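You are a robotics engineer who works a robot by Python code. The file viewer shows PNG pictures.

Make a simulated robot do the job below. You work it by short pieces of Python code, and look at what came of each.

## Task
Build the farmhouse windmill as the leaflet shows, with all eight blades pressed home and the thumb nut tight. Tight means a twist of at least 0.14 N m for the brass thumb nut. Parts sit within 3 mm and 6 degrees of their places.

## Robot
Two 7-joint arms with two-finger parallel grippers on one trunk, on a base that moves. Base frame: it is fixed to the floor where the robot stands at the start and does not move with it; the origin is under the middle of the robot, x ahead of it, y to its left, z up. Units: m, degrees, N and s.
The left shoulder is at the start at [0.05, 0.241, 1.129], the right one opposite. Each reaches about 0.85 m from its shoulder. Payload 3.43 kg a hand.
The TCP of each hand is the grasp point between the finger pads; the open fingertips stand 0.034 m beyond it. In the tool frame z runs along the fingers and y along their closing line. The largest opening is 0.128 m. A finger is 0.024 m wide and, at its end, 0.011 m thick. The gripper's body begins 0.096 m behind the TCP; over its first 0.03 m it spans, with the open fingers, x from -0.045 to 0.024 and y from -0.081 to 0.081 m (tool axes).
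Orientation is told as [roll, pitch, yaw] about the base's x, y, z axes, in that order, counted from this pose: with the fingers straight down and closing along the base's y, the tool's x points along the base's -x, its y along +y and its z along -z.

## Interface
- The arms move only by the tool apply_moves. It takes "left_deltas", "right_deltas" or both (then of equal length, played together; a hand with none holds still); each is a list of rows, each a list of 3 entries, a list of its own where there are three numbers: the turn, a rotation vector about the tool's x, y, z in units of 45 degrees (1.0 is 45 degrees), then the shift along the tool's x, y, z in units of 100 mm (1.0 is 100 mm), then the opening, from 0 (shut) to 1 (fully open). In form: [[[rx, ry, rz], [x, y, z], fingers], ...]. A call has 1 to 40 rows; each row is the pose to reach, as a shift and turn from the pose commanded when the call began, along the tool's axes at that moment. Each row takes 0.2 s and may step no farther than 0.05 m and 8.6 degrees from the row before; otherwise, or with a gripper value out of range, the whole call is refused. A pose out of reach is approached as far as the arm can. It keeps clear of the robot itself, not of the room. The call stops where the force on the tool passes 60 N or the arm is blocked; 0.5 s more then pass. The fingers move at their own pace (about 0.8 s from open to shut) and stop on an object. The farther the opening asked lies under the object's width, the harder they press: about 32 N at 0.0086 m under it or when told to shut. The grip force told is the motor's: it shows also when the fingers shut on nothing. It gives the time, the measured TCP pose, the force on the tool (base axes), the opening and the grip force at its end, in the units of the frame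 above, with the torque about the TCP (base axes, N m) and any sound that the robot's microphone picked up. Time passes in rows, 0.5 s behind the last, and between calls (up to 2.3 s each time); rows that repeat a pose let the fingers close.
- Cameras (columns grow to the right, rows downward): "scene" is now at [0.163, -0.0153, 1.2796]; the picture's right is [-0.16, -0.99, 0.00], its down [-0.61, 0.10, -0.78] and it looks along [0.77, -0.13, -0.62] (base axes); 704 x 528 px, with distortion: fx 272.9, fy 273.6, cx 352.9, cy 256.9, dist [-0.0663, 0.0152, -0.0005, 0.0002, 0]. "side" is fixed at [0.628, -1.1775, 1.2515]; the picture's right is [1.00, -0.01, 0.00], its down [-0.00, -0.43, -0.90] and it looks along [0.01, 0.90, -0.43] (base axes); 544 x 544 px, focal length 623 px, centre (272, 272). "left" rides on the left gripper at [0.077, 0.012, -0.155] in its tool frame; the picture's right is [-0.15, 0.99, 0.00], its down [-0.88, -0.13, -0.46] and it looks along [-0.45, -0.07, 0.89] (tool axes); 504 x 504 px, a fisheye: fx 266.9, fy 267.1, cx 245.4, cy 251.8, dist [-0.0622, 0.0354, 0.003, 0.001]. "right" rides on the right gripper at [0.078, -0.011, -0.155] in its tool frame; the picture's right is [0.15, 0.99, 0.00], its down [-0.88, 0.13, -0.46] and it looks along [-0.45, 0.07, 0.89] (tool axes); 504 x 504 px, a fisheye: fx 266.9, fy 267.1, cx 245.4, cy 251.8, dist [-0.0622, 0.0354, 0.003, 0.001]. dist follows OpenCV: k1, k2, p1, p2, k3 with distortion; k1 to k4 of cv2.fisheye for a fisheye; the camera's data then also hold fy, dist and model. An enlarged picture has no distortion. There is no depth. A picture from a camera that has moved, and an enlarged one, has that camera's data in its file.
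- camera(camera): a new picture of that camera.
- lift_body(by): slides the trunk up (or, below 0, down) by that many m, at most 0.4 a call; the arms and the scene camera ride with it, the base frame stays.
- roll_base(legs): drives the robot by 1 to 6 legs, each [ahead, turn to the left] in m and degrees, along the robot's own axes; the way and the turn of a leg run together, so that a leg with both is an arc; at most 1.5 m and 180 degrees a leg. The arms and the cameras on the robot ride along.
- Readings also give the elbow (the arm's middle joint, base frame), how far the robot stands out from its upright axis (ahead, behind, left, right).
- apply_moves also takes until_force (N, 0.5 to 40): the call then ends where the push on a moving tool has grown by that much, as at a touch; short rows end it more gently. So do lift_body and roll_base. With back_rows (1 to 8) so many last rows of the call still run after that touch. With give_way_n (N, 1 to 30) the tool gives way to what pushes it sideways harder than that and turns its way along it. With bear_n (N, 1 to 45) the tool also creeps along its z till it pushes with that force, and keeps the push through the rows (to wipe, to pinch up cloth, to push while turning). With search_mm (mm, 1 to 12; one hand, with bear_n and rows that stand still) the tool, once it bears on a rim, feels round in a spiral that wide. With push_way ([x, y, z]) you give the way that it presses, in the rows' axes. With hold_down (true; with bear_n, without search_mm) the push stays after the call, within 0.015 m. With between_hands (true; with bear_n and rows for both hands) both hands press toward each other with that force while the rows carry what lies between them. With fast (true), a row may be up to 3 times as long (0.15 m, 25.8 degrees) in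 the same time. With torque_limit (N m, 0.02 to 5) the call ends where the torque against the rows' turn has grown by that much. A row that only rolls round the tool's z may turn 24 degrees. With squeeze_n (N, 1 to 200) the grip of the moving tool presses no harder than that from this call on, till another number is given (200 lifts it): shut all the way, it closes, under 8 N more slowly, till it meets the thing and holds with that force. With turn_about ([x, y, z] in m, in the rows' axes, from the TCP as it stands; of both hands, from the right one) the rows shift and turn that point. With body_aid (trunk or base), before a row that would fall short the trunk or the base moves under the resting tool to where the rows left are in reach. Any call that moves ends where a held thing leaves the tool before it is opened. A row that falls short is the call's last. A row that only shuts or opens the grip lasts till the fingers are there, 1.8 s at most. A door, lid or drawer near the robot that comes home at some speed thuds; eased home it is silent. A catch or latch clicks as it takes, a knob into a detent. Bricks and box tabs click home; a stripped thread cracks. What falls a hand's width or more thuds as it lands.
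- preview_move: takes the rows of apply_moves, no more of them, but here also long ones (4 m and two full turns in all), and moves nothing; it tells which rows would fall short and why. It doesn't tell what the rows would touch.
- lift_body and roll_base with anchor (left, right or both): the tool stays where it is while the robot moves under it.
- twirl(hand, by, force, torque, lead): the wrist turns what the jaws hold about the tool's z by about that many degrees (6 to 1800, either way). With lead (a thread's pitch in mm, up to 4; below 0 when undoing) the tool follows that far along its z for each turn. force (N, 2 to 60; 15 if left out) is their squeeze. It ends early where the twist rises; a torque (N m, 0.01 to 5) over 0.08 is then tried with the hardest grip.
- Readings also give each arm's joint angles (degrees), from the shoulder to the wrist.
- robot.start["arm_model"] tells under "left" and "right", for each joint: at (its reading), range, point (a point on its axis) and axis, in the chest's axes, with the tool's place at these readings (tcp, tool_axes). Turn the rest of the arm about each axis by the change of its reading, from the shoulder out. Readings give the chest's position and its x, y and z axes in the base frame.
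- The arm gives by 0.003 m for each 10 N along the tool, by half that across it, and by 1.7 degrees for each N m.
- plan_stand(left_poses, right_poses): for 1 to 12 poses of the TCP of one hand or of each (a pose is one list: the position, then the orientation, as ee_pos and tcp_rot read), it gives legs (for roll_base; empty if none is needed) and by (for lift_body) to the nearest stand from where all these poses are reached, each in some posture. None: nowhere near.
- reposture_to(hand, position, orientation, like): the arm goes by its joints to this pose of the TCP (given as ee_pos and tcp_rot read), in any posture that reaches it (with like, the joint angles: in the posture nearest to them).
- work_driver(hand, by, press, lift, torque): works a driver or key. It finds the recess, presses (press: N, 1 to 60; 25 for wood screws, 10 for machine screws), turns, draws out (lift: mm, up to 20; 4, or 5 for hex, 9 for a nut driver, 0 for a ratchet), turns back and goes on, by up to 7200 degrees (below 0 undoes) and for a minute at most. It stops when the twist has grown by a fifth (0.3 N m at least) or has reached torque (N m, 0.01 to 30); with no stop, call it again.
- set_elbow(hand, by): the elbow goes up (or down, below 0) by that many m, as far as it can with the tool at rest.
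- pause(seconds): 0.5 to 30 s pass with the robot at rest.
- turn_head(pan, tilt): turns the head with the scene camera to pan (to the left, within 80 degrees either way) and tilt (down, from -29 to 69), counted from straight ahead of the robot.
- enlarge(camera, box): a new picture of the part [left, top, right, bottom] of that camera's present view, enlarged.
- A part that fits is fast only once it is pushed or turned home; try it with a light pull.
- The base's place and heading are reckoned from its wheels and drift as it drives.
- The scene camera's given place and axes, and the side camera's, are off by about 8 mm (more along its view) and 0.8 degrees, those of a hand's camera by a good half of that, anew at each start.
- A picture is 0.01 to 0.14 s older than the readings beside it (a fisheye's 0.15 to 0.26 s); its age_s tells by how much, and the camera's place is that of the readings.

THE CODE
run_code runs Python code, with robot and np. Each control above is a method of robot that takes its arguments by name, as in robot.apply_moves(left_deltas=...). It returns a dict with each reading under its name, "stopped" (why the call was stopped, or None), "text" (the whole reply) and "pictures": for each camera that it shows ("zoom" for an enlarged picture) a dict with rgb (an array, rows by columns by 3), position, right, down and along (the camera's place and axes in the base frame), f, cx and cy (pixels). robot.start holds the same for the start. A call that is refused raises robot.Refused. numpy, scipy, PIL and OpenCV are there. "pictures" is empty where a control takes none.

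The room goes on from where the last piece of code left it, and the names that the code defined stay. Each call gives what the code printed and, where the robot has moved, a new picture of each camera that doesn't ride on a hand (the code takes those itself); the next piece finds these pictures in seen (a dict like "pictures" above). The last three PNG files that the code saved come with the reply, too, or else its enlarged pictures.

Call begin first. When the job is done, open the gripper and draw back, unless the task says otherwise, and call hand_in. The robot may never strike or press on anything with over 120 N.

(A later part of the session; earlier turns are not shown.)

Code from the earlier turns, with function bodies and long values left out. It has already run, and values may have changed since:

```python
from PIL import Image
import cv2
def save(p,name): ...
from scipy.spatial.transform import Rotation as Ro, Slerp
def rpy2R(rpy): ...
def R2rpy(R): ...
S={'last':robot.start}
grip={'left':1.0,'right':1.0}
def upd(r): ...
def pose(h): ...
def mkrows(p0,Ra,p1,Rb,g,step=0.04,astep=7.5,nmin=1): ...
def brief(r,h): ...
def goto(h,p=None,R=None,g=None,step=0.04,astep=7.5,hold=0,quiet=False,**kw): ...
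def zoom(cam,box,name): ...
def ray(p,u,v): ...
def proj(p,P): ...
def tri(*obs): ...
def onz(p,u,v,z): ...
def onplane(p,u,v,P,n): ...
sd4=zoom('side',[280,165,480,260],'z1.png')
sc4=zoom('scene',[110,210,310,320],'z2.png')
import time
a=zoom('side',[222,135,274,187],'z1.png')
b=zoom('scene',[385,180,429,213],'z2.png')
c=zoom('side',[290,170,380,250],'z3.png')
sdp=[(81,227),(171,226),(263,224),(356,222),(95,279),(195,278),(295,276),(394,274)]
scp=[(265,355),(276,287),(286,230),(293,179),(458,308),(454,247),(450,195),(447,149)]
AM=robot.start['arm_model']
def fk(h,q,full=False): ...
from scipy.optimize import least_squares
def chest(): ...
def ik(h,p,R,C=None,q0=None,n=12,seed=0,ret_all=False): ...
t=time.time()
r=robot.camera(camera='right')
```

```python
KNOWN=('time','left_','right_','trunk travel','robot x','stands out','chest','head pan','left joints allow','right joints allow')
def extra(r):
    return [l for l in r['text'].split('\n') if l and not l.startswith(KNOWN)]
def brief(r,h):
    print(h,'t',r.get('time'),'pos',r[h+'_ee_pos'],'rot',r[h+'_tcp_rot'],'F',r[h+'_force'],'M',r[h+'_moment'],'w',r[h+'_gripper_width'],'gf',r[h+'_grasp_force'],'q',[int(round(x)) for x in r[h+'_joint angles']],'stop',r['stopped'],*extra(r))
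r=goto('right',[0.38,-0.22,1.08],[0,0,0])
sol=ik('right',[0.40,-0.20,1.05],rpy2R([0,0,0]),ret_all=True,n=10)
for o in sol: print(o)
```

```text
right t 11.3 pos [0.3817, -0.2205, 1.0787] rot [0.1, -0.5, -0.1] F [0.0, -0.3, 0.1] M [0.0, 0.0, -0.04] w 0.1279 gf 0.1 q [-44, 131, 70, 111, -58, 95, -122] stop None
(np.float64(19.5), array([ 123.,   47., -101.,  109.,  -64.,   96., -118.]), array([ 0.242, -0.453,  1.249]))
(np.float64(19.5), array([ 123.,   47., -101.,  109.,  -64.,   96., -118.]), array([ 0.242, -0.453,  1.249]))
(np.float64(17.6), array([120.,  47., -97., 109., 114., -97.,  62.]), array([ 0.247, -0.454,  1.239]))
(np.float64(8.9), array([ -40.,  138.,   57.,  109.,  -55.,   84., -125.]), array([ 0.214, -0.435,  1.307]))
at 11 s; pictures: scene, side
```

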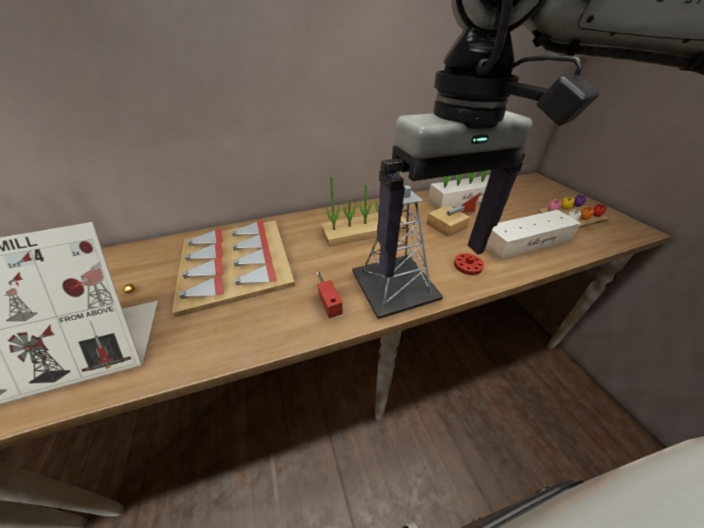

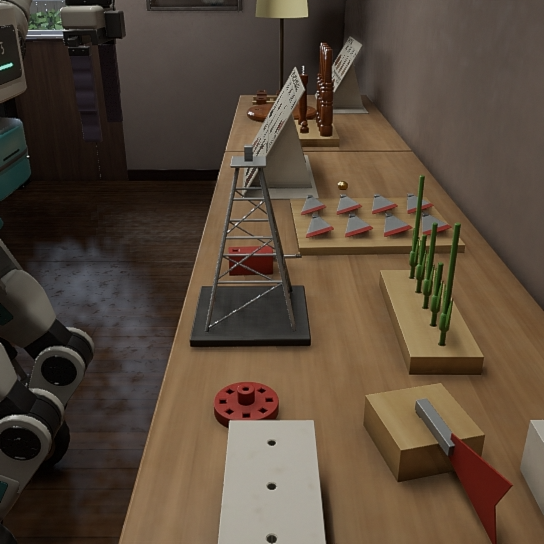

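```python
def jpath(h,q0,q1,n=11):
    c,Rc=chest()
    for s in np.linspace(0,1,n):
        q=np.array(q0)*(1-s)+np.array(q1)*s; p,R,pts=fk(h,q,True)
        print(np.round(Rc@p+c,3),np.round(Rc@pts[3]+c,2),np.round(R[:,2],2))
r=goto('right',[0.33,-0.25,1.12],[0,0,0])
sol=ik('right',[0.33,-0.25,1.12],rpy2R([0,0,0]),q0=[123,47,-101,109,-64,96,-118],n=1); print(sol)
jpath('right',r['right_joint angles'],sol[1])
```

```text
right t 12.1 pos [0.3321, -0.25, 1.1218] rot [0.1, 0.1, 0.0] F [0.1, 0.6, 0.2] M [-0.05, 0.0, -0.02] w 0.1279 gf 0.0 q [-36, 124, 72, 115, -52, 103, -122] stop None
(np.float64(7.7), array([ 135.,   58.,  -97.,  115.,  -54.,  107., -118.]), array([ 0.182, -0.492,  1.256]))
[ 0.332 -0.251  1.121] [ 0.17 -0.49  1.28] [-0.  0. -1.]
[ 0.325 -0.304  1.131] [ 0.11 -0.51  1.27] [ 0.04  0.02 -1.  ]
[ 0.313 -0.343  1.131] [ 0.07 -0.53  1.25] [ 0.08  0.1  -0.99]
[ 0.304 -0.363  1.121] [ 0.05 -0.54  1.21] [ 0.1   0.21 -0.97]
[ 0.303 -0.363  1.107] [ 0.05 -0.55  1.17] [ 0.11  0.32 -0.94]
[ 0.309 -0.347  1.096] [ 0.06 -0.55  1.14] [ 0.08  0.41 -0.91]
[ 0.318 -0.32   1.092] [ 0.1  -0.55  1.13] [ 0.04  0.45 -0.89]
[ 0.325 -0.289  1.093] [ 0.13 -0.54  1.13] [-0.01  0.43 -0.9 ]
[ 0.329 -0.263  1.099] [ 0.16 -0.53  1.16] [-0.04  0.35 -0.94]
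[ 0.33  -0.248  1.108] [ 0.18 -0.51  1.2 ] [-0.04  0.2  -0.98]
[ 0.331 -0.251  1.12 ] [ 0.18 -0.49  1.25] [-0.    0.01 -1.  ]
at 12 s; pictures: scene, side
```

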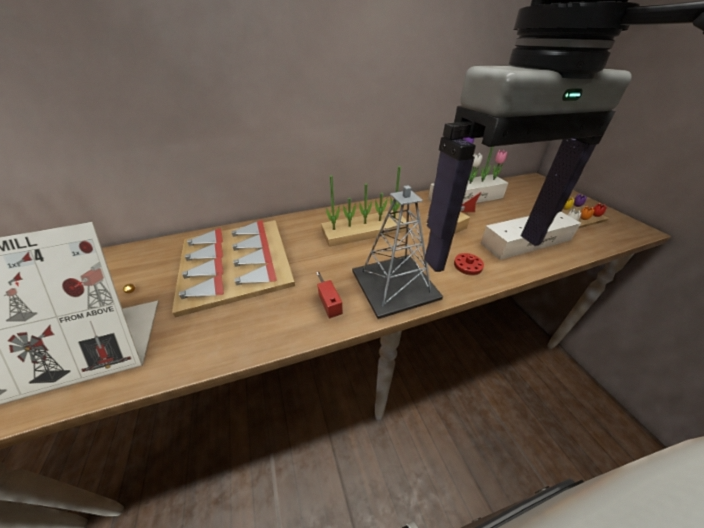

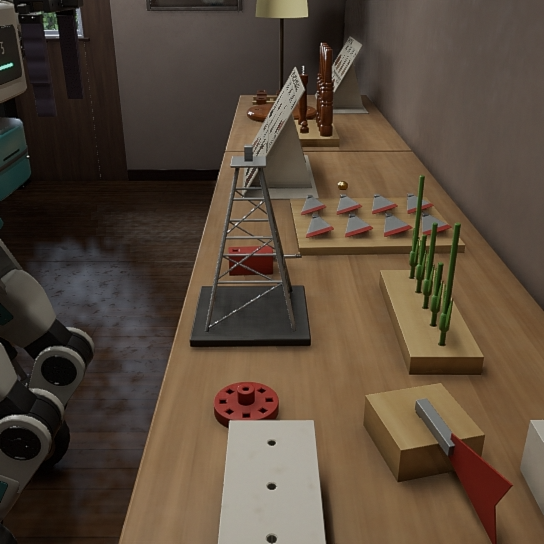

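```python
r=upd(robot.reposture_to(hand='right',position=[0.33,-0.25,1.12],orientation=[0,0,0],like=[float(x) for x in sol[1]])); brief(r,'right')
r=goto('right',[0.45,-0.12,1.0],[0,0,0],g=0.6)
r=goto('right',[0.58,-0.12,0.90],[0,0,0],hold=2)
def snap(h,box=None,name=None):
    if box is None: r=robot.camera(camera=h); p=dict(r['pictures'][h])
    else: r=robot.enlarge(camera=h,box=box); p=dict(r['pictures']['zoom'])
    if h in('left','right'): p['hand']=h; p['tp'],p['tR']=pose(h)
    p['cam']=h
    if name: save(p,name)
    return p
p=snap('right',None,'r.png')
p=snap('right',[150,130,350,330],'z1.png'); print({k:v for k,v in p.items() if k!='rgb'})
print(robot.camera(camera='right').keys())
```

```text
right t 18.0 pos [0.3307, -0.2503, 1.1207] rot [-0.1, -0.1, 0.0] F [-0.1, -1.0, 0.7] M [0.02, 0.01, 0.01] w 0.1279 gf 0.1 q [132, 58, -94, 115, -55, 108, -117] stop None
right t 19.8 pos [0.4491, -0.119, 1.0011] rot [0.1, 0.3, 0.0] F [0.3, 0.5, 0.4] M [-0.02, -0.03, 0.02] w 0.0771 gf 0.1 q [114, 31, -102, 98, -69, 88, -115] stop None
right t 21.4 pos [0.5789, -0.1206, 0.8977] rot [-0.2, -0.1, 0.0] F [-0.5, 0.7, 0.3] M [-0.01, 0.04, 0.02] w 0.0771 gf 0.0 q [99, 17, -107, 63, -76, 82, -136] stop None
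{'position': array([ 0.5008, -0.1315,  1.0528]), 'right': array([-0.1461,  0.9892, -0.0041]), 'down': array([0.8789, 0.1317, 0.4585]), 'along': array([ 0.4541,  0.0634, -0.8887]), 'f': 578.8, 'cx': 238.7, 'cy': 312.3, 'age_s': 0.24, 'hand': 'right', 'tp': array([ 0.5789, -0.1206,  0.8977]), 'tR': array([[-9.99998477e-01,  6.09233293e-06,  1.74531773e-03],
       [ 0.00000000e+00,  9.99993908e-01, -3.49065142e-03],
       [-1.74532837e-03, -3.49064610e-03, -9.99992385e-01]]), 'cam': 'right'}
dict_keys(['stopped', 'text', 'taken', 'pictures'])
at 21 s; pictures: scene, side, r.png, z1.png
```

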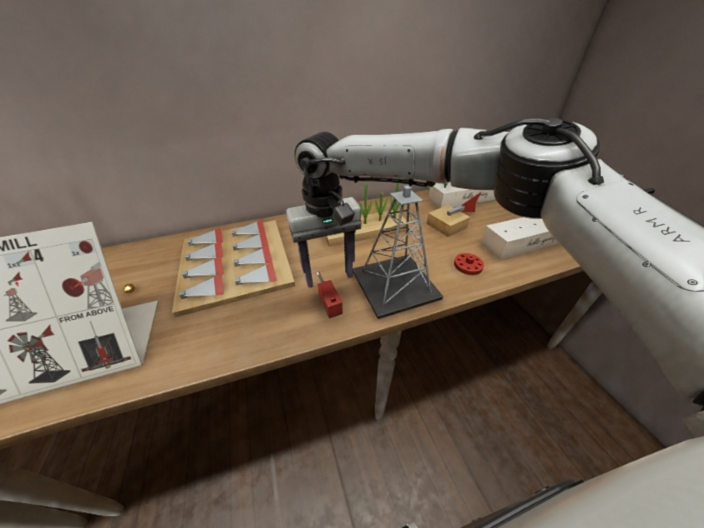

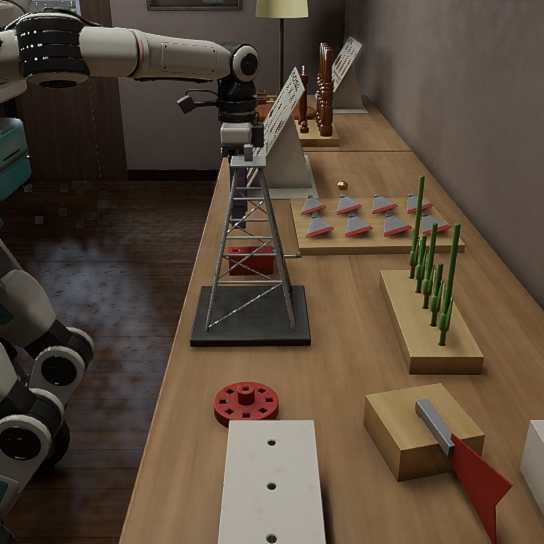

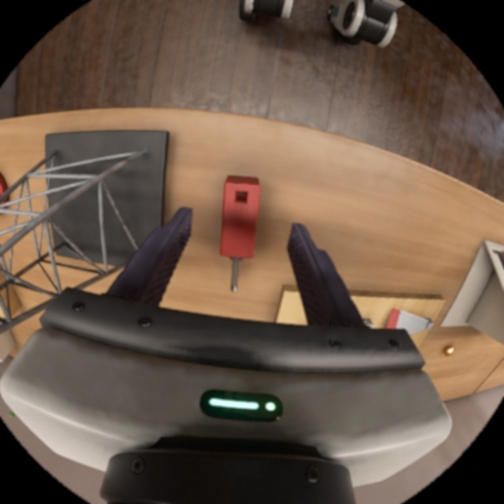

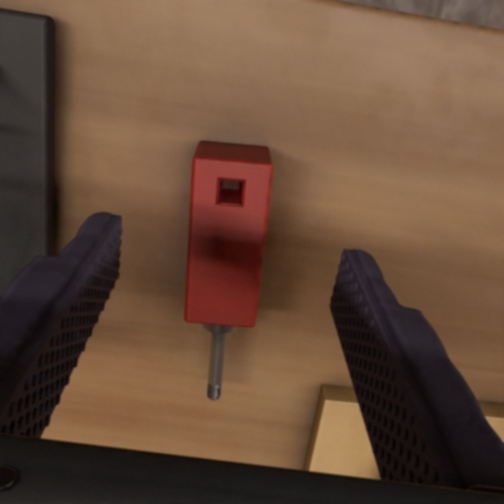

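```python
def settle(h,n=3):
    r=upd(robot.pause(seconds=0.5)); return r
cal=[]
plist=[([0.58,-0.12,0.90],[0,0,0]),([0.58,-0.11,0.97],[0,0,-30]),([0.585,-0.11,0.90],[0,0,-60]),([0.585,-0.10,0.88],[12,0,-90]),([0.585,-0.12,0.92],[0,0,-135]),([0.585,-0.12,0.96],[0,0,-180]),([0.58,-0.12,0.87],[0,-12,-180]),([0.59,-0.125,0.86],[0,0,-180])]
for P_,rp in plist:
    r=goto('right',P_,rp,g=0.8,hold=2,quiet=True); r=settle('right'); brief(r,'right')
    cal.append((snap('right'),snap('right',[130,90,370,330])))
def mosaic(ims,name,cols=3,scale=1.0):
    ims=[np.asarray(i['rgb'] if isinstance(i,dict) else i).astype(np.uint8) for i in ims]
    h=max(i.shape[0] for i in ims);w=max(i.shape[1] for i in ims);rows=(len(ims)+cols-1)//cols
    M=np.zeros((h*rows,w*cols,3),np.uint8)
    for k,i in enumerate(ims): M[k//cols*h:k//cols*h+i.shape[0],k%cols*w:k%cols*w+i.shape[1]]=i
    if scale!=1: M=cv2.resize(M,None,fx=scale,fy=scale,interpolation=cv2.INTER_AREA)
    Image.fromarray(M).save(name)
mosaic([c[1] for c in cal],'m.png',4,0.75)
```

```text
right t 22.6 pos [0.5821, -0.1187, 0.9008] rot [0.2, -0.2, 0.0] F [0.3, 0.9, -0.3] M [0.01, 0.02, -0.01] w 0.1019 gf 0.0 q [99, 16, -106, 62, -76, 82, -137] stop None
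right t 24.6 pos [0.5795, -0.1102, 0.9705] rot [-0.4, 0.0, -29.7] F [0.1, -0.8, 0.8] M [0.03, 0.01, -0.04] w 0.1019 gf 0.1 q [106, 14, -105, 58, -71, 89, -108] stop None
right t 26.9 pos [0.5855, -0.1095, 0.901] rot [0.3, 0.3, -60.3] F [0.1, -0.3, -0.1] M [-0.03, 0.0, -0.02] w 0.1019 gf 0.0 q [100, 14, -110, 59, -72, 80, -78] stop None
right t 28.8 pos [0.5857, -0.1011, 0.8787] rot [12.1, 0.0, -89.9] F [0.2, -0.1, 0.4] M [-0.04, 0.01, 0.02] w 0.1019 gf 0.1 q [104, 17, -117, 76, -81, 65, -34] stop None
right t 31.2 pos [0.5828, -0.1201, 0.9193] rot [0.1, -0.1, -135.0] F [-0.3, 0.1, -0.2] M [0.0, 0.01, 0.01] w 0.1019 gf 0.0 q [105, 14, -114, 60, -67, 80, -4] stop None
right t 33.6 pos [0.5863, -0.1209, 0.9602] rot [0.0, 0.1, 179.9] F [0.3, 0.6, 1.3] M [0.02, 0.0, -0.01] w 0.1019 gf 0.1 q [110, 12, -118, 57, -61, 82, 38] stop None
right t 35.4 pos [0.5799, -0.1185, 0.8741] rot [-0.1, -12.2, 180.0] F [-0.5, 0.2, 0.1] M [-0.01, 0.01, -0.01] w 0.1019 gf 0.0 q [96, 3, -118, 35, -58, 90, 28] stop None
right t 36.8 pos [0.5883, -0.1239, 0.8582] rot [0.0, 0.1, 179.9] F [-0.1, -0.2, 0.1] M [-0.03, -0.03, 0.01] w 0.1019 gf 0.0 q [100, 13, -120, 58, -66, 72, 39] stop None
at 37 s; pictures: scene, side, m.png
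```

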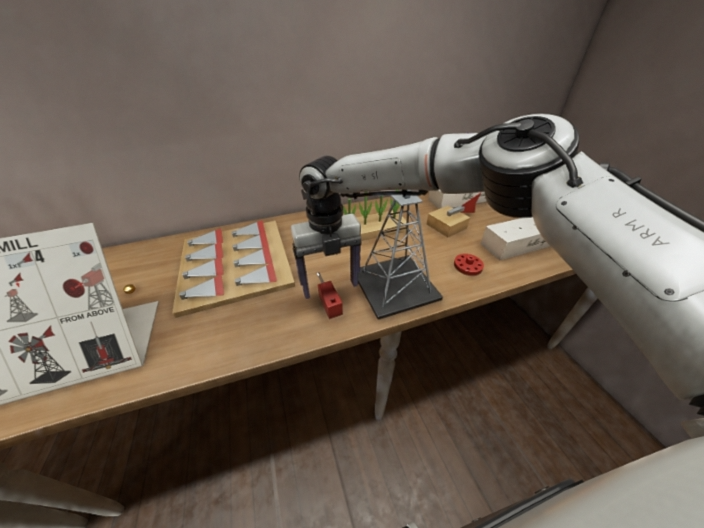

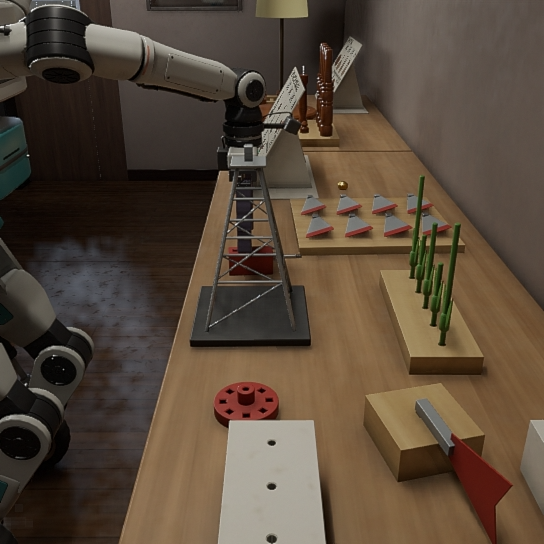

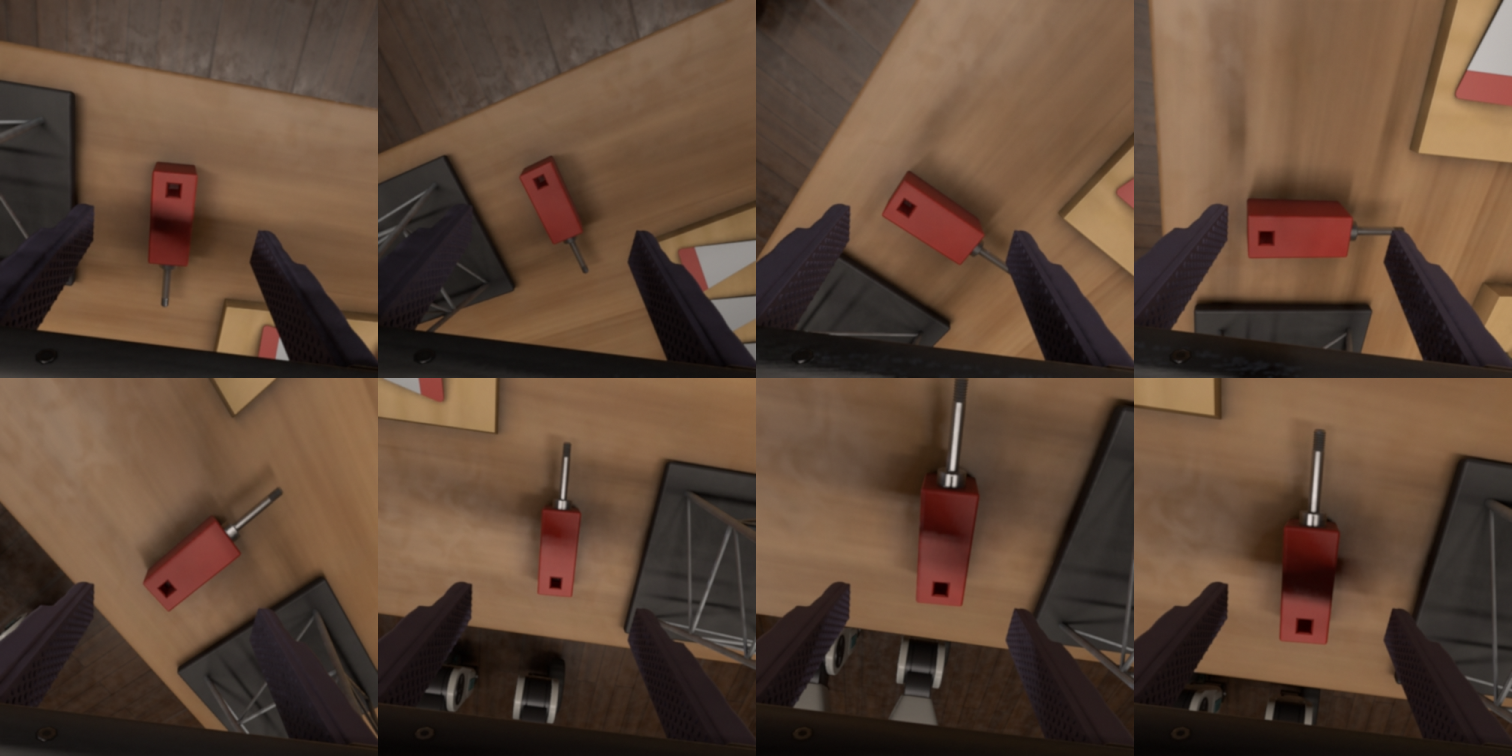

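```python
from scipy.ndimage import map_coordinates, gaussian_filter
CORR={'left':np.zeros(6),'right':np.zeros(6),'side':np.zeros(6),'scene':np.zeros(6)}
def cc(p,c=None):
    """picture with corrected camera"""
    if c is None: c=CORR[p['cam']]
    Rc=np.stack([p['right'],p['down'],p['along']],1)
    U,_,Vt=np.linalg.svd(Rc); Rc=U@Vt
    q=dict(p); q['position']=p['position']+Rc@c[:3]/1000
    Rn=Rc@Ro.from_rotvec(np.radians(c[3:6])).as_matrix()
    q['right'],q['down'],q['along']=Rn.T
    return q
def boxsil(c,R,dims,cam,top=False):
    """silhouette edges of box"""
    hs=np.array(dims)/2; lc=R.T@(cam-c); E=[]
    for ax in range(3):
        a,b=[i for i in range(3) if i!=ax]
        for sa in(-1,1):
            for sb in(-1,1):
                va=sa*lc[a]>hs[a]; vb=sb*lc[b]>hs[b]
                if va!=vb or (top and va and vb): E.append((ax,a,b,sa,sb))
    return E
def edgepts(c,R,dims,e,ts,rr=0.0,cam=None):
    ax,a,b,sa,sb=e; hs=np.array(dims)/2
    P=np.zeros((len(ts),3)); P[:,ax]=np.array(ts)*hs[ax]; P[:,a]=sa*(hs[a]-rr*0.3); P[:,b]=sb*(hs[b]-rr*0.3)
    return P@R.T+c
def findedge(img,uv,n,rad,sig=0.8,minG=4,chan=None,sign=0):
    s=np.arange(-rad,rad+.01,0.25); t=np.array([-n[1],n[0]])
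    prof=0
    for o in(-1.5,0,1.5):
        pts=uv[None]+s[:,None]*n[None]+o*t
        if pts.min()<1 or pts[:,0].max()>img.shape[1]-2 or pts[:,1].max()>img.shape[0]-2: return None
        prof=prof+np.stack([map_coordinates(img[...,k],[pts[:,1],pts[:,0]],order=1) for k in range(3)],1)/3
    g=gaussian_filter(prof,(sig*4,0),order=(1,0),mode='nearest')*4
    if chan is not None:
        m=g@np.array(chan,float); m=m*sign if sign else np.abs(m)
    else: m=np.linalg.norm(g,axis=1)
    i=int(np.argmax(m))
    if m[i]<minG or i in(0,len(m)-1): return None
    d=(m[i-1]-m[i+1])/(2*(m[i-1]-2*m[i]+m[i+1])+1e-9)
    return uv+(s[i]+0.25*d)*n
def Rz(a): return Ro.from_euler('z',a,degrees=True).as_matrix()
def Ry(a): return Ro.from_euler('y',a,degrees=True).as_matrix()
def Rx(a): return Ro.from_euler('x',a,degrees=True).as_matrix()
# rough start from hole centre + corners by hand
hp=[(174,190),(541,181),(906,207),(1266,238),(167,588),(555,583),(940,589),(1304,626)]
hp=[((u%378)/0.75,(v%378)/0.75) for u,v in hp]
tc=[(None),(None),(1063,216),(1418,149),(234,410),(496,431),None,(1220,415)]
tb=[(75,92),(446,156),None,(1197,305),(179,667),None,None,None]
tb2=[None,(513,288),(949,326),(1370,307),(323,578),(669,462),(1122,403),(1464,458)]
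tc[0]=(226,300)
sets=[hp]+[[None if q is None else ((q[0]%378)/0.75,(q[1]%378)/0.75) for q in L] for L in (tc,tb,tb2)]
def f(x):
    res=[]
    for j,L in enumerate(sets):
        for k,q in enumerate(L):
            if q is not None: res+=list(proj(cc(cal[k][1],x[:6]),x[6+3*j:9+3*j])[0]-q)
    return np.r_[res,x[:3]/4,x[3:6]/0.5]
x0=np.r_[np.zeros(6),0.57,-0.13,0.795,0.69,-0.06,0.77,0.51,-0.22,0.766,0.69,-0.22,0.766]
s=least_squares(f,x0,loss='soft_l1',x_scale=np.r_[np.ones(6),np.ones(12)*1e-3]); print(np.round(s.x,4)); print(np.round(s.fun,1))
```

```text
[ 4.151   1.7376 -0.7124  0.2275 -0.4007  0.0943  0.5702 -0.1225  0.8021
  0.6932 -0.05    0.7629  0.5146 -0.2133  0.7612  0.6912 -0.2144  0.7644]
[ 2.  -0.2 -0.2  0.7  0.5  0.3 -0.5 -0.4 -0.1 -0.3  0.4 -0.1  0.5  0.5
  0.4 -0.1  1.   1.9 -2.7 -2.8 -7.5  0.5  0.8  3.6 -0.1 -0.2 -2.  -2.3
 -0.4  2.  -0.4 -0.4 -0.7 -0.4 -0.1  0.   0.8 -0.1  0.4 -1.  -1.4  0.5
  1.4 -1.5  0.4 -0.3 -0.6  1.8  1.2 -0.4  1.   0.4 -0.2  0.5 -0.8  0.2]
at 37 s; pictures: none, as the robot has not moved
```

```python
def fingermask(p):
    im=p['rgb'].astype(float); 
    m=(im[...,2]>im[...,1]+4)&(im[...,2]>=im[...,0]-2)&(im.sum(2)<330)
    return cv2.dilate(m.astype(np.uint8),np.ones((9,9),np.uint8))>0
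def edgefit(views,model,x0,scale,prior=None,rads=(6,3,2),loss='soft_l1',fs=0.5,mask=True,verbose=True):
    """model(x,k,view)-> (camera pic, list of (key,P(n,3),T(n,3),opts)); keys must be stable given frozen x for visibility"""
    x=np.array(x0,float)
    imgs=[v['rgb'].astype(float) for v in views]; masks=[fingermask(v) if mask and v['cam'] in('left','right') else None for v in views]
    for rad in rads:
        xf=x.copy(); obs=[]
        for k,v in enumerate(views):
            cam,P,T,opt=model(x,k,v,xf)
            if len(P)==0: obs.append(None); continue
            uv=proj(cam,P); tv=proj(cam,P+1e-4*T)-uv; tv/=np.linalg.norm(tv,axis=1)[:,None]+1e-12; nv=np.stack([-tv[:,1],tv[:,0]],1)
            idx=[];E=[]
            rr=rad*v.get('rs',1)
            for i in range(len(P)):
                u=uv[i]
                if not(2<u[0]<imgs[k].shape[1]-3 and 2<u[1]<imgs[k].shape[0]-3): continue
                if masks[k] is not None and masks[k][int(u[1]),int(u[0])]: continue
                e=findedge(imgs[k],u,nv[i],rr,**(opt[i] if isinstance(opt,list) else opt))
                if e is not None: idx.append(i);E.append(e)
            obs.append((np.array(idx,int),np.array(E).reshape(-1,2),nv[idx]))
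        def f(x):
            res=[]
            for k,v in enumerate(views):
                if obs[k] is None or len(obs[k][0])==0: continue
                cam,P,T,opt=model(x,k,v,xf); idx,E,nv=obs[k]
                res.append(((proj(cam,P[idx])-E)*nv).sum(1)*v.get('w',1))
            if prior is not None: res.append(prior(x))
            return np.concatenate(res)
        s=least_squares(f,x,x_scale=scale,loss=loss,f_scale=fs,max_nfev=40); x=s.x
        if verbose: print('rad',rad,'n',[0 if o is None else len(o[0]) for o in obs],'med|res|',np.round(np.median(np.abs(s.fun)),2))
    S['obs']=obs; S['fit']=s
    return x
def drawfit(views,model,x,name,cols=4,scale=1.0,up=1):
    ims=[]
    for k,v in enumerate(views):
        im=np.ascontiguousarray(v['rgb'].astype(np.uint8)).copy()
        if up!=1: im=cv2.resize(im,None,fx=up,fy=up,interpolation=cv2.INTER_CUBIC)
        cam,P,T,opt=model(x,k,v,x)
        if len(P):
            for u in proj(cam,P):
                u=(u+0.5)*up-0.5
                if abs(u).max()<5000: cv2.circle(im,(int(u[0]*16),int(u[1]*16)),16,(0,255,0),-1,cv2.LINE_AA,4)
        ims.append(im)
    mosaic(ims,name,cols,scale)
def boxmodel(c,R,dims,cf,Rf,df,camf,n=8,top=False,rr=0.001,skip=None):
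    P=[];T=[]
    for e in boxsil(cf,Rf,df,camf,top):
        if skip and skip(e): continue
        P.append(edgepts(c,R,dims,e,np.linspace(-.8,.8,n),rr)); T.append(np.tile(R[:,e[0]],(n,1)))
    return (np.concatenate(P),np.concatenate(T)) if P else (np.zeros((0,3)),np.zeros((0,3)))
V=[c[1] for c in cal]
def m1(x,k,v,xf):
    cam=cc(v,x[:6]+np.r_[0,0,0,x[17+3*k:20+3*k]]); camf=cc(v,xf[:6])['position']
    zt=x[6]
    def hb(x): return np.array([x[7],x[8],x[6]+x[12]/2]),Rz(x[9]),x[10:13]
    P,T=boxmodel(*hb(x),*hb(xf),camf,n=10,skip=lambda e:(e[0]!=2 and e[4]==-1))
    P_,T_=boxmodel(*hb(x),*hb(xf),camf,n=4,skip=lambda e:not(e[0]!=2 and e[4]==-1))
    def bb(x): return np.array([x[13],x[14],x[6]+0.007]),Rz(x[15]),[x[16],x[16],0.014]
    P2,T2=boxmodel(*bb(x),*bb(xf),camf,n=14,skip=lambda e:(e[0]==2 or e[4]==-1))
    return cam,np.r_[P,P_,P2],np.r_[T,T_,T2],dict(chan=[0,1,0])
x0=np.r_[s.x[:6],0.754,0.597,-0.1215,3,0.08,0.034,0.046,0.602,-0.303,-0.5,0.178,np.zeros(24)]
sc_=np.r_[np.ones(6),1e-3,1e-3,1e-3,1,1e-3,1e-3,1e-3,1e-3,1e-3,1,1e-3,np.ones(24)*.1]
xx=edgefit(V,m1,x0,sc_,prior=lambda x:np.r_[x[:3]/4,x[3:6]/.5,x[17:]/0.03],rads=(10,6,3,2))
print(np.round(xx[:17],4)); print(np.round(xx[17:].reshape(-1,3),2))
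drawfit(V,m1,xx,'m.png',4,0.8)
```

```text
rad 10 n [49, 51, 50, 52, 64, 66, 61, 44] med|res| 0.43
rad 6 n [49, 51, 48, 53, 63, 64, 60, 42] med|res| 0.35
rad 3 n [45, 42, 47, 52, 64, 62, 59, 40] med|res| 0.32
rad 2 n [45, 42, 48, 51, 64, 61, 51, 41] med|res| 0.27
[ 4.0743  0.9174 -0.6395  0.2084 -0.2299 -0.2371  0.7552  0.5973 -0.1211
  3.5987  0.0812  0.0357  0.0458  0.6037 -0.302   0.3152  0.1813]
[[ 0.    0.22  0.  ]
 [-0.   -0.    0.  ]
 [-0.01 -0.01 -0.  ]
 [-0.01 -0.13  0.  ]
 [ 0.12  0.03 -0.01]
 [-0.   -0.07  0.01]
 [-0.01  0.   -0.  ]
 [ 0.05  0.01  0.  ]]
at 37 s; pictures: m.png
```

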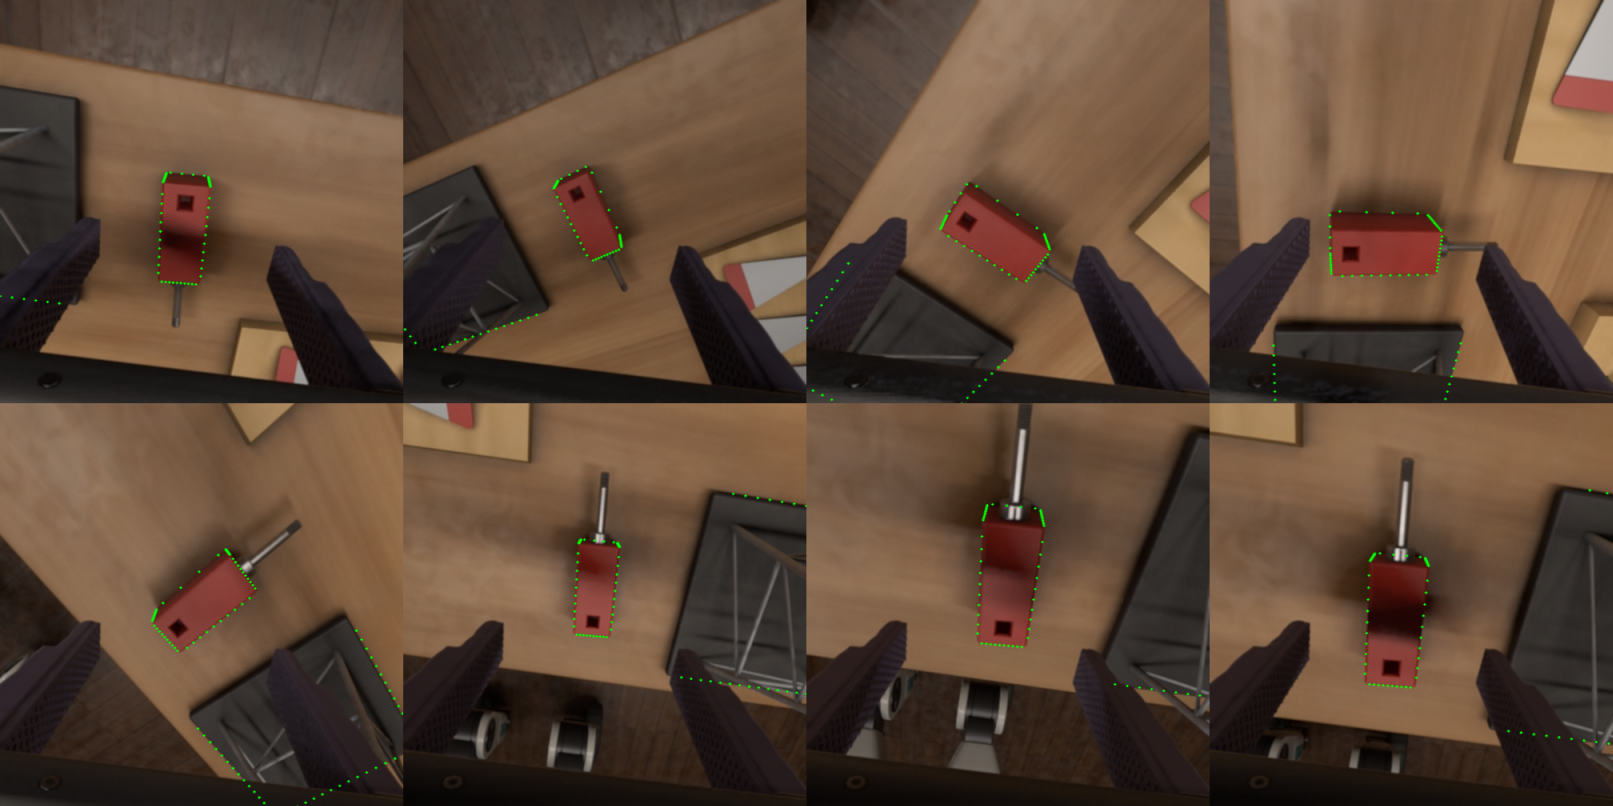

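```python
CORR['right']=xx[:6].copy()
r=goto('right',[0.56,-0.12,1.0],[0,0,180])
r=upd(robot.lift_body(by=0.09)); brief(r,'right'); print(r['chest position'])
r=goto('right',[0.56,-0.12,1.13],[0,0,180])
pv=[]
for P_,rp in (([0.60,-0.30,1.12],[0,0,180]),([0.60,-0.30,1.10],[0,0,-90]),([0.58,-0.29,1.11],[0,0,-20])):
    r=goto('right',P_,rp,hold=2,quiet=True); r=settle('right'); brief(r,'right')
    c_=proj(cc(snap('right')),[0.6037,-0.302,1.02])[0]
    pv.append(snap('right',[int(c_[0]-55),int(c_[1]-55),int(c_[0]+55),int(c_[1]+55)]))
mosaic(pv,'m.png',3)
```

```text
right t 38.2 pos [0.5631, -0.1202, 1.0014] rot [0.0, 0.2, 179.9] F [0.2, 0.1, -0.3] M [-0.02, -0.02, -0.02] w 0.1019 gf 0.0 q [116, 15, -117, 64, -59, 85, 42] stop None
right t 39.8 pos [0.5631, -0.1202, 1.0895] rot [0.0, 0.1, 179.9] F [0.5, -0.8, -0.1] M [-0.01, 0.04, 0.0] w 0.1019 gf 0.0 q [116, 15, -118, 64, -58, 84, 42] stop None
[0.0004, 0.0002, 1.2186]
right t 40.7 pos [0.5595, -0.1206, 1.1321] rot [-0.2, -0.3, -179.6] F [0.0, -1.1, 0.4] M [0.0, -0.05, 0.03] w 0.1019 gf 0.0 q [119, 14, -116, 61, -57, 90, 40] stop None
right t 42.7 pos [0.6007, -0.299, 1.1193] rot [0.0, 0.1, -180.1] F [0.1, -0.1, 0.0] M [-0.01, -0.01, 0.0] w 0.1019 gf 0.1 q [116, 27, -120, 50, -62, 92, 17] stop None
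right t 46.3 pos [0.6003, -0.3007, 1.0997] rot [-0.2, -0.1, -90.0] F [0.0, 0.6, 0.1] M [0.02, -0.03, -0.01] w 0.1019 gf 0.1 q [112, 30, -113, 52, -69, 93, -71] stop None
right t 49.3 pos [0.5801, -0.2886, 1.1108] rot [0.3, -0.2, -19.9] F [0.3, 0.4, 0.5] M [-0.01, 0.0, 0.04] w 0.1019 gf 0.0 q [112, 34, -108, 61, -72, 94, -135] stop None
at 49 s; pictures: scene, side, m.png
```

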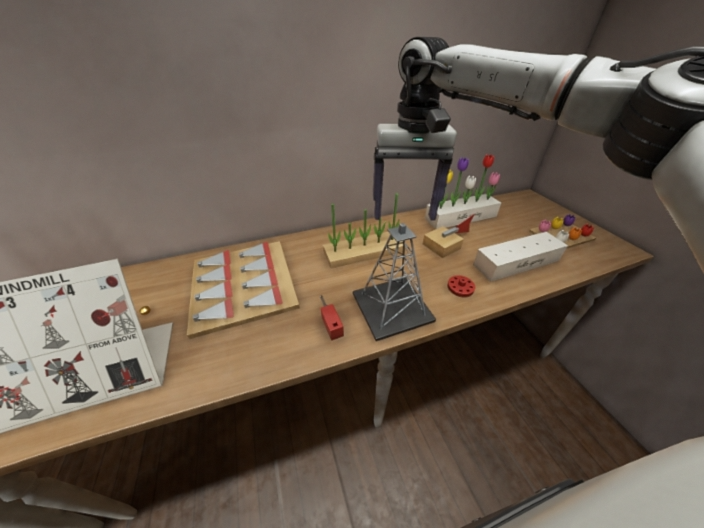

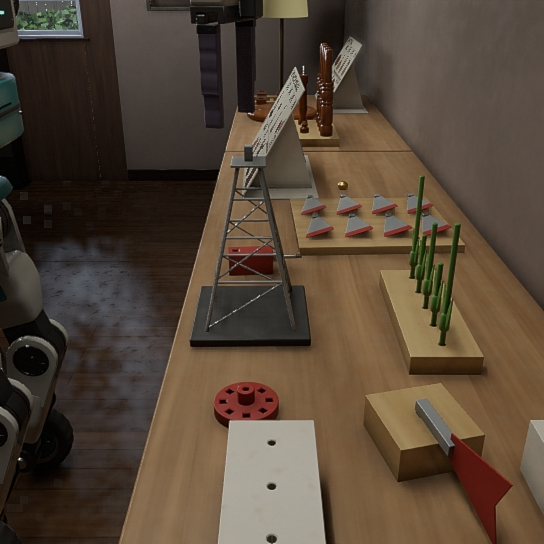

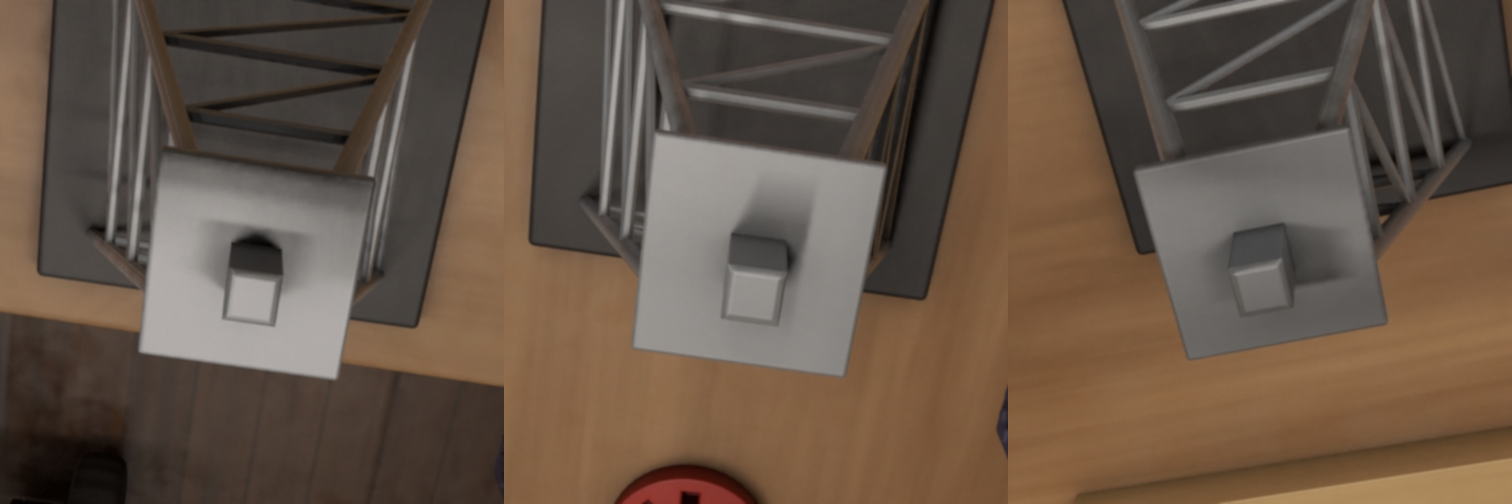

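```python
cor=[[(162,150),(375,178),(337,379),(139,352)],[(656,131),(886,164),(845,376),(633,347)],[(1135,168),(1348,127),(1387,322),(1189,360)]]
for k in range(3): print([list(onz(cc(pv[k]),u-504*k,v,1.015)[:2]) for u,v in cor[k]])
print(tri(*[(cc(pv[k]),u-504*k,v) for k,(u,v) in enumerate([(251,298),(753,296),(1263,287)])]))
def m2(x,k,v,xf):
    cam=cc(v); camf=cam['position']
    def pb(x): return np.array([x[0],x[1],x[2]-0.002]),Rz(x[3]),[x[4],x[4],0.004]
    P,T=boxmodel(*pb(x),*pb(xf),camf,n=12,skip=lambda e:e[0]==2 or (e[0]==0 and e[4]==-1) or (e[0]==1 and e[4]==-1),rr=0.0007)
    return cam,P,T,dict(sig=1.2)
x2=edgefit(pv,m2,[0.603,-0.302,1.016,0,0.05],[1e-3,1e-3,1e-3,1,1e-3],rads=(14,8,4),mask=False); print(np.round(x2,4))
drawfit(pv,m2,x2,'m.png',3)
```

```text
[[np.float64(0.6267), np.float64(-0.2774)], [np.float64(0.6277), np.float64(-0.3264)], [np.float64(0.5778), np.float64(-0.3267)], [np.float64(0.5775), np.float64(-0.2772)]]
[[np.float64(0.5781), np.float64(-0.2775)], [np.float64(0.6268), np.float64(-0.2771)], [np.float64(0.6273), np.float64(-0.3265)], [np.float64(0.5782), np.float64(-0.3267)]]
[[np.float64(0.5776), np.float64(-0.3264)], [np.float64(0.5778), np.float64(-0.2776)], [np.float64(0.627), np.float64(-0.2773)], [np.float64(0.6276), np.float64(-0.3265)]]
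(array([ 0.6024, -0.3017,  1.0376]), [0.0002, 0.0004, 0.0003])
rad 14 n [36, 36, 24] med|res| 0.46
rad 8 n [36, 36, 24] med|res| 0.4
rad 4 n [36, 36, 24] med|res| 0.36
[ 0.6025 -0.3017  1.0167  0.2267  0.0491]
at 49 s; pictures: m.png
```

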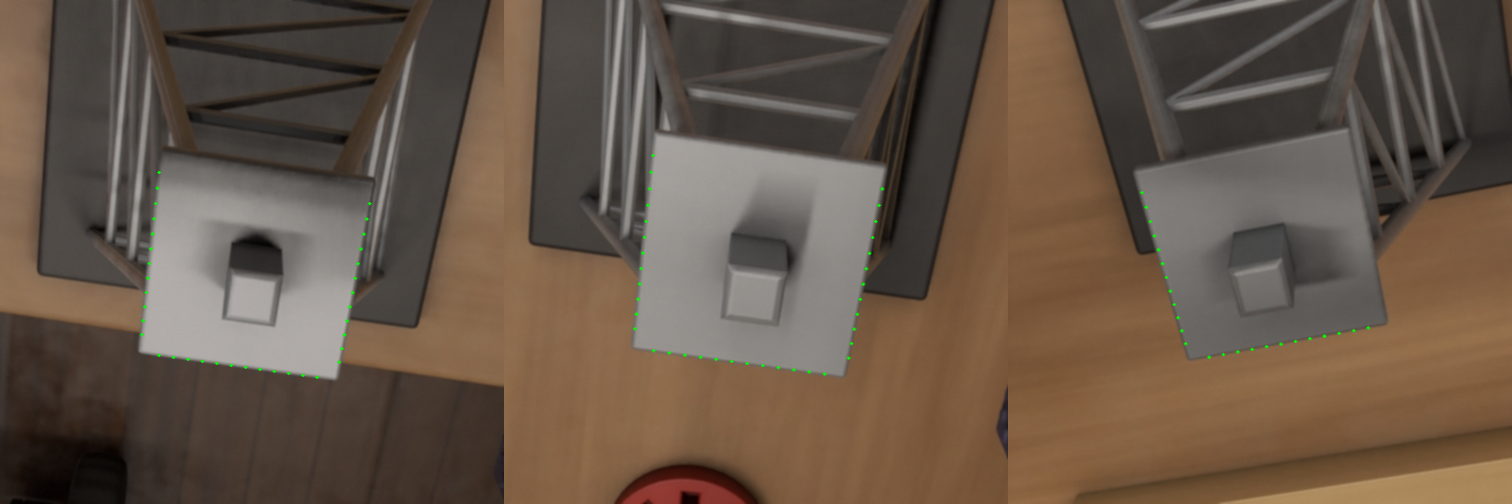

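```python
def fine(h,p,R=None,g=None,tol=0.0004,atol=0.25,n=3,quiet=False,**kw):
    if R is None: R=pose(h)[1]
    R=np.array(R,float); R=rpy2R(R) if R.shape==(3,) else R
    for i in range(n):
        r=goto(h,p,R,g=g,hold=1,quiet=True,**kw)
        if r['stopped'] or extra(r): break
        p1,R1=pose(h)
        if np.linalg.norm(p1-p)<tol and np.degrees(np.linalg.norm(Ro.from_matrix(R1.T@R).as_rotvec()))<atol: break
    if not quiet: brief(r,h)
    return r
r=goto('right',[0.56,-0.12,1.12],[0,0,3.6],g=0.55)
r=goto('right',[0.597,-0.121,0.87],[0,0,3.6])
r=fine('right',[0.5973,-0.1211,0.86],[0,0,3.6])
r=fine('right',[0.5973,-0.1211,0.801],[0,0,3.6],step=0.015)
p=snap('right',[150,130,350,330],'z1.png')
z=zoom('side',[200,200,300,300],'z2.png')
```

```text
right t 50.9 pos [0.5587, -0.1233, 1.1172] rot [-0.2, -0.1, 3.8] F [0.4, 0.1, 0.1] M [0.02, 0.0, -0.02] w 0.0697 gf 0.0 q [112, 18, -103, 64, -69, 94, -139] stop None
right t 52.7 pos [0.5929, -0.1209, 0.8695] rot [-0.2, 0.5, 3.2] F [0.0, 0.1, 1.2] M [0.02, -0.04, -0.01] w 0.0697 gf 0.0 q [86, 11, -110, 50, -79, 73, -145] stop None
right t 54.6 pos [0.5997, -0.12, 0.8612] rot [-0.2, 0.4, 3.6] F [0.3, -0.6, 0.1] M [-0.02, 0.03, -0.02] w 0.0697 gf 0.1 q [85, 9, -110, 46, -79, 72, -148] stop None
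right t 57.3 pos [0.5969, -0.1206, 0.8007] rot [-0.4, 0.1, 4.1] F [-0.5, 0.4, 0.6] M [-0.02, 0.0, 0.0] w 0.0697 gf 0.1 q [78, 6, -110, 38, -81, 68, -152] stop None
at 57 s; pictures: scene, side, z1.png, z2.png
```

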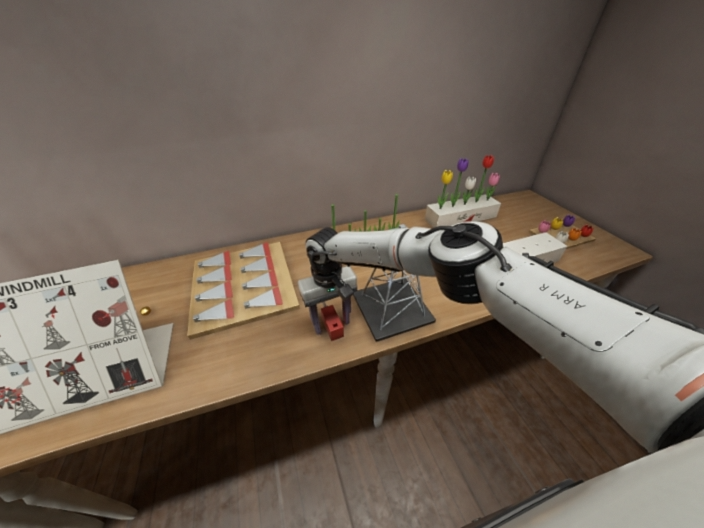

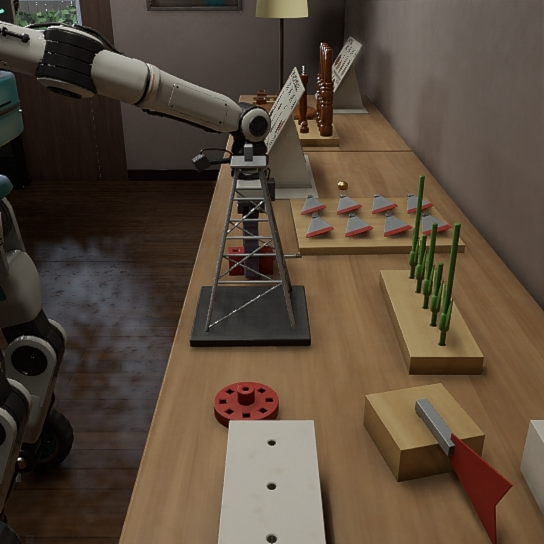

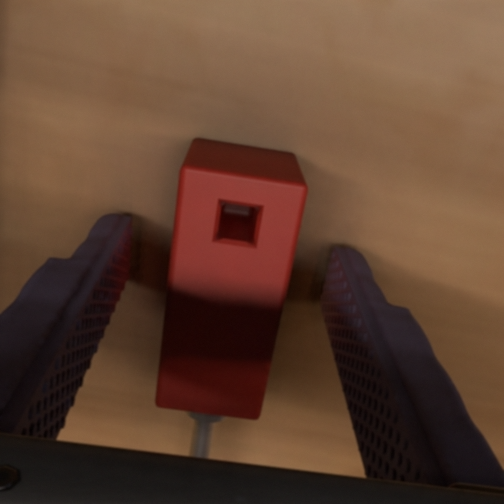

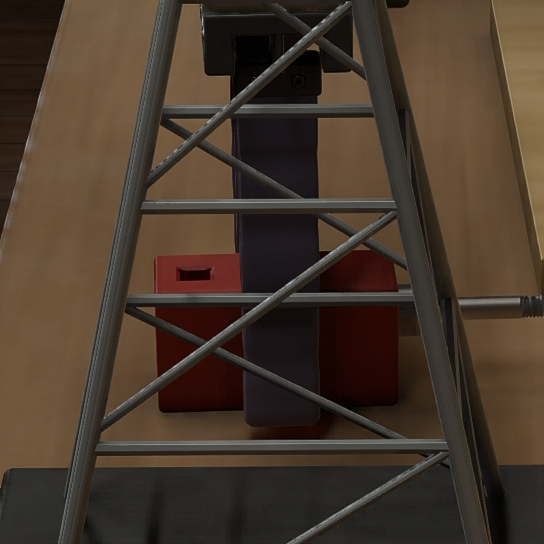

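```python
def rel(h,d=(0,0,0),rv=(0,0,0),g=None,n=1,hold=0,base=False,quiet=False,**kw):
    """relative move from the commanded pose; d in m, rv in deg; tool axes unless base"""
    d=np.array(d,float); rv=np.array(rv,float)
    if base: R=pose(h)[1]; d=R.T@d; rv=R.T@rv
    if g is not None: grip[h]=g
    n=int(max(n,np.ceil(np.linalg.norm(d)/0.04),np.ceil(np.linalg.norm(rv)/7.5)))
    rows=[[list(map(float,rv*k/n/45)),list(map(float,d*k/n/0.1)),float(grip[h])] for k in range(1,n+1)]
    rows+=[rows[-1]]*hold
    r=upd(robot.apply_moves(**{h+'_deltas':rows},**kw))
    if not quiet: brief(r,h)
    return r
r=rel('right',g=0.0,hold=5)
hp0=snap('right',[150,130,350,330],'z1.png')
r=rel('right',[0,0,0.05],base=True,n=4,hold=2)
r=rel('right',[0,0,0.06],base=True,n=3,hold=2)
hp1=snap('right',[150,130,350,330],'z2.png')
```

```text
right t 59.3 pos [0.5969, -0.1209, 0.8006] rot [-0.2, 0.1, 4.1] F [-0.7, 1.0, -0.2] M [0.07, -0.02, 0.02] w 0.0359 gf 32.0 q [78, 6, -110, 38, -81, 68, -152] stop None
right t 60.6 pos [0.5982, -0.1219, 0.85] rot [-0.4, 0.1, 4.0] F [0.1, 0.3, -2.4] M [-0.01, 0.03, 0.02] w 0.0353 gf 32.1 q [84, 9, -109, 46, -80, 71, -148] stop None
right t 61.8 pos [0.597, -0.1218, 0.9102] rot [-0.4, 0.1, 4.0] F [0.7, 1.1, -1.3] M [0.01, 0.03, 0.0] w 0.0353 gf 32.5 q [90, 12, -108, 52, -79, 76, -145] stop None
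at 62 s; pictures: scene, side, z1.png, z2.png
```

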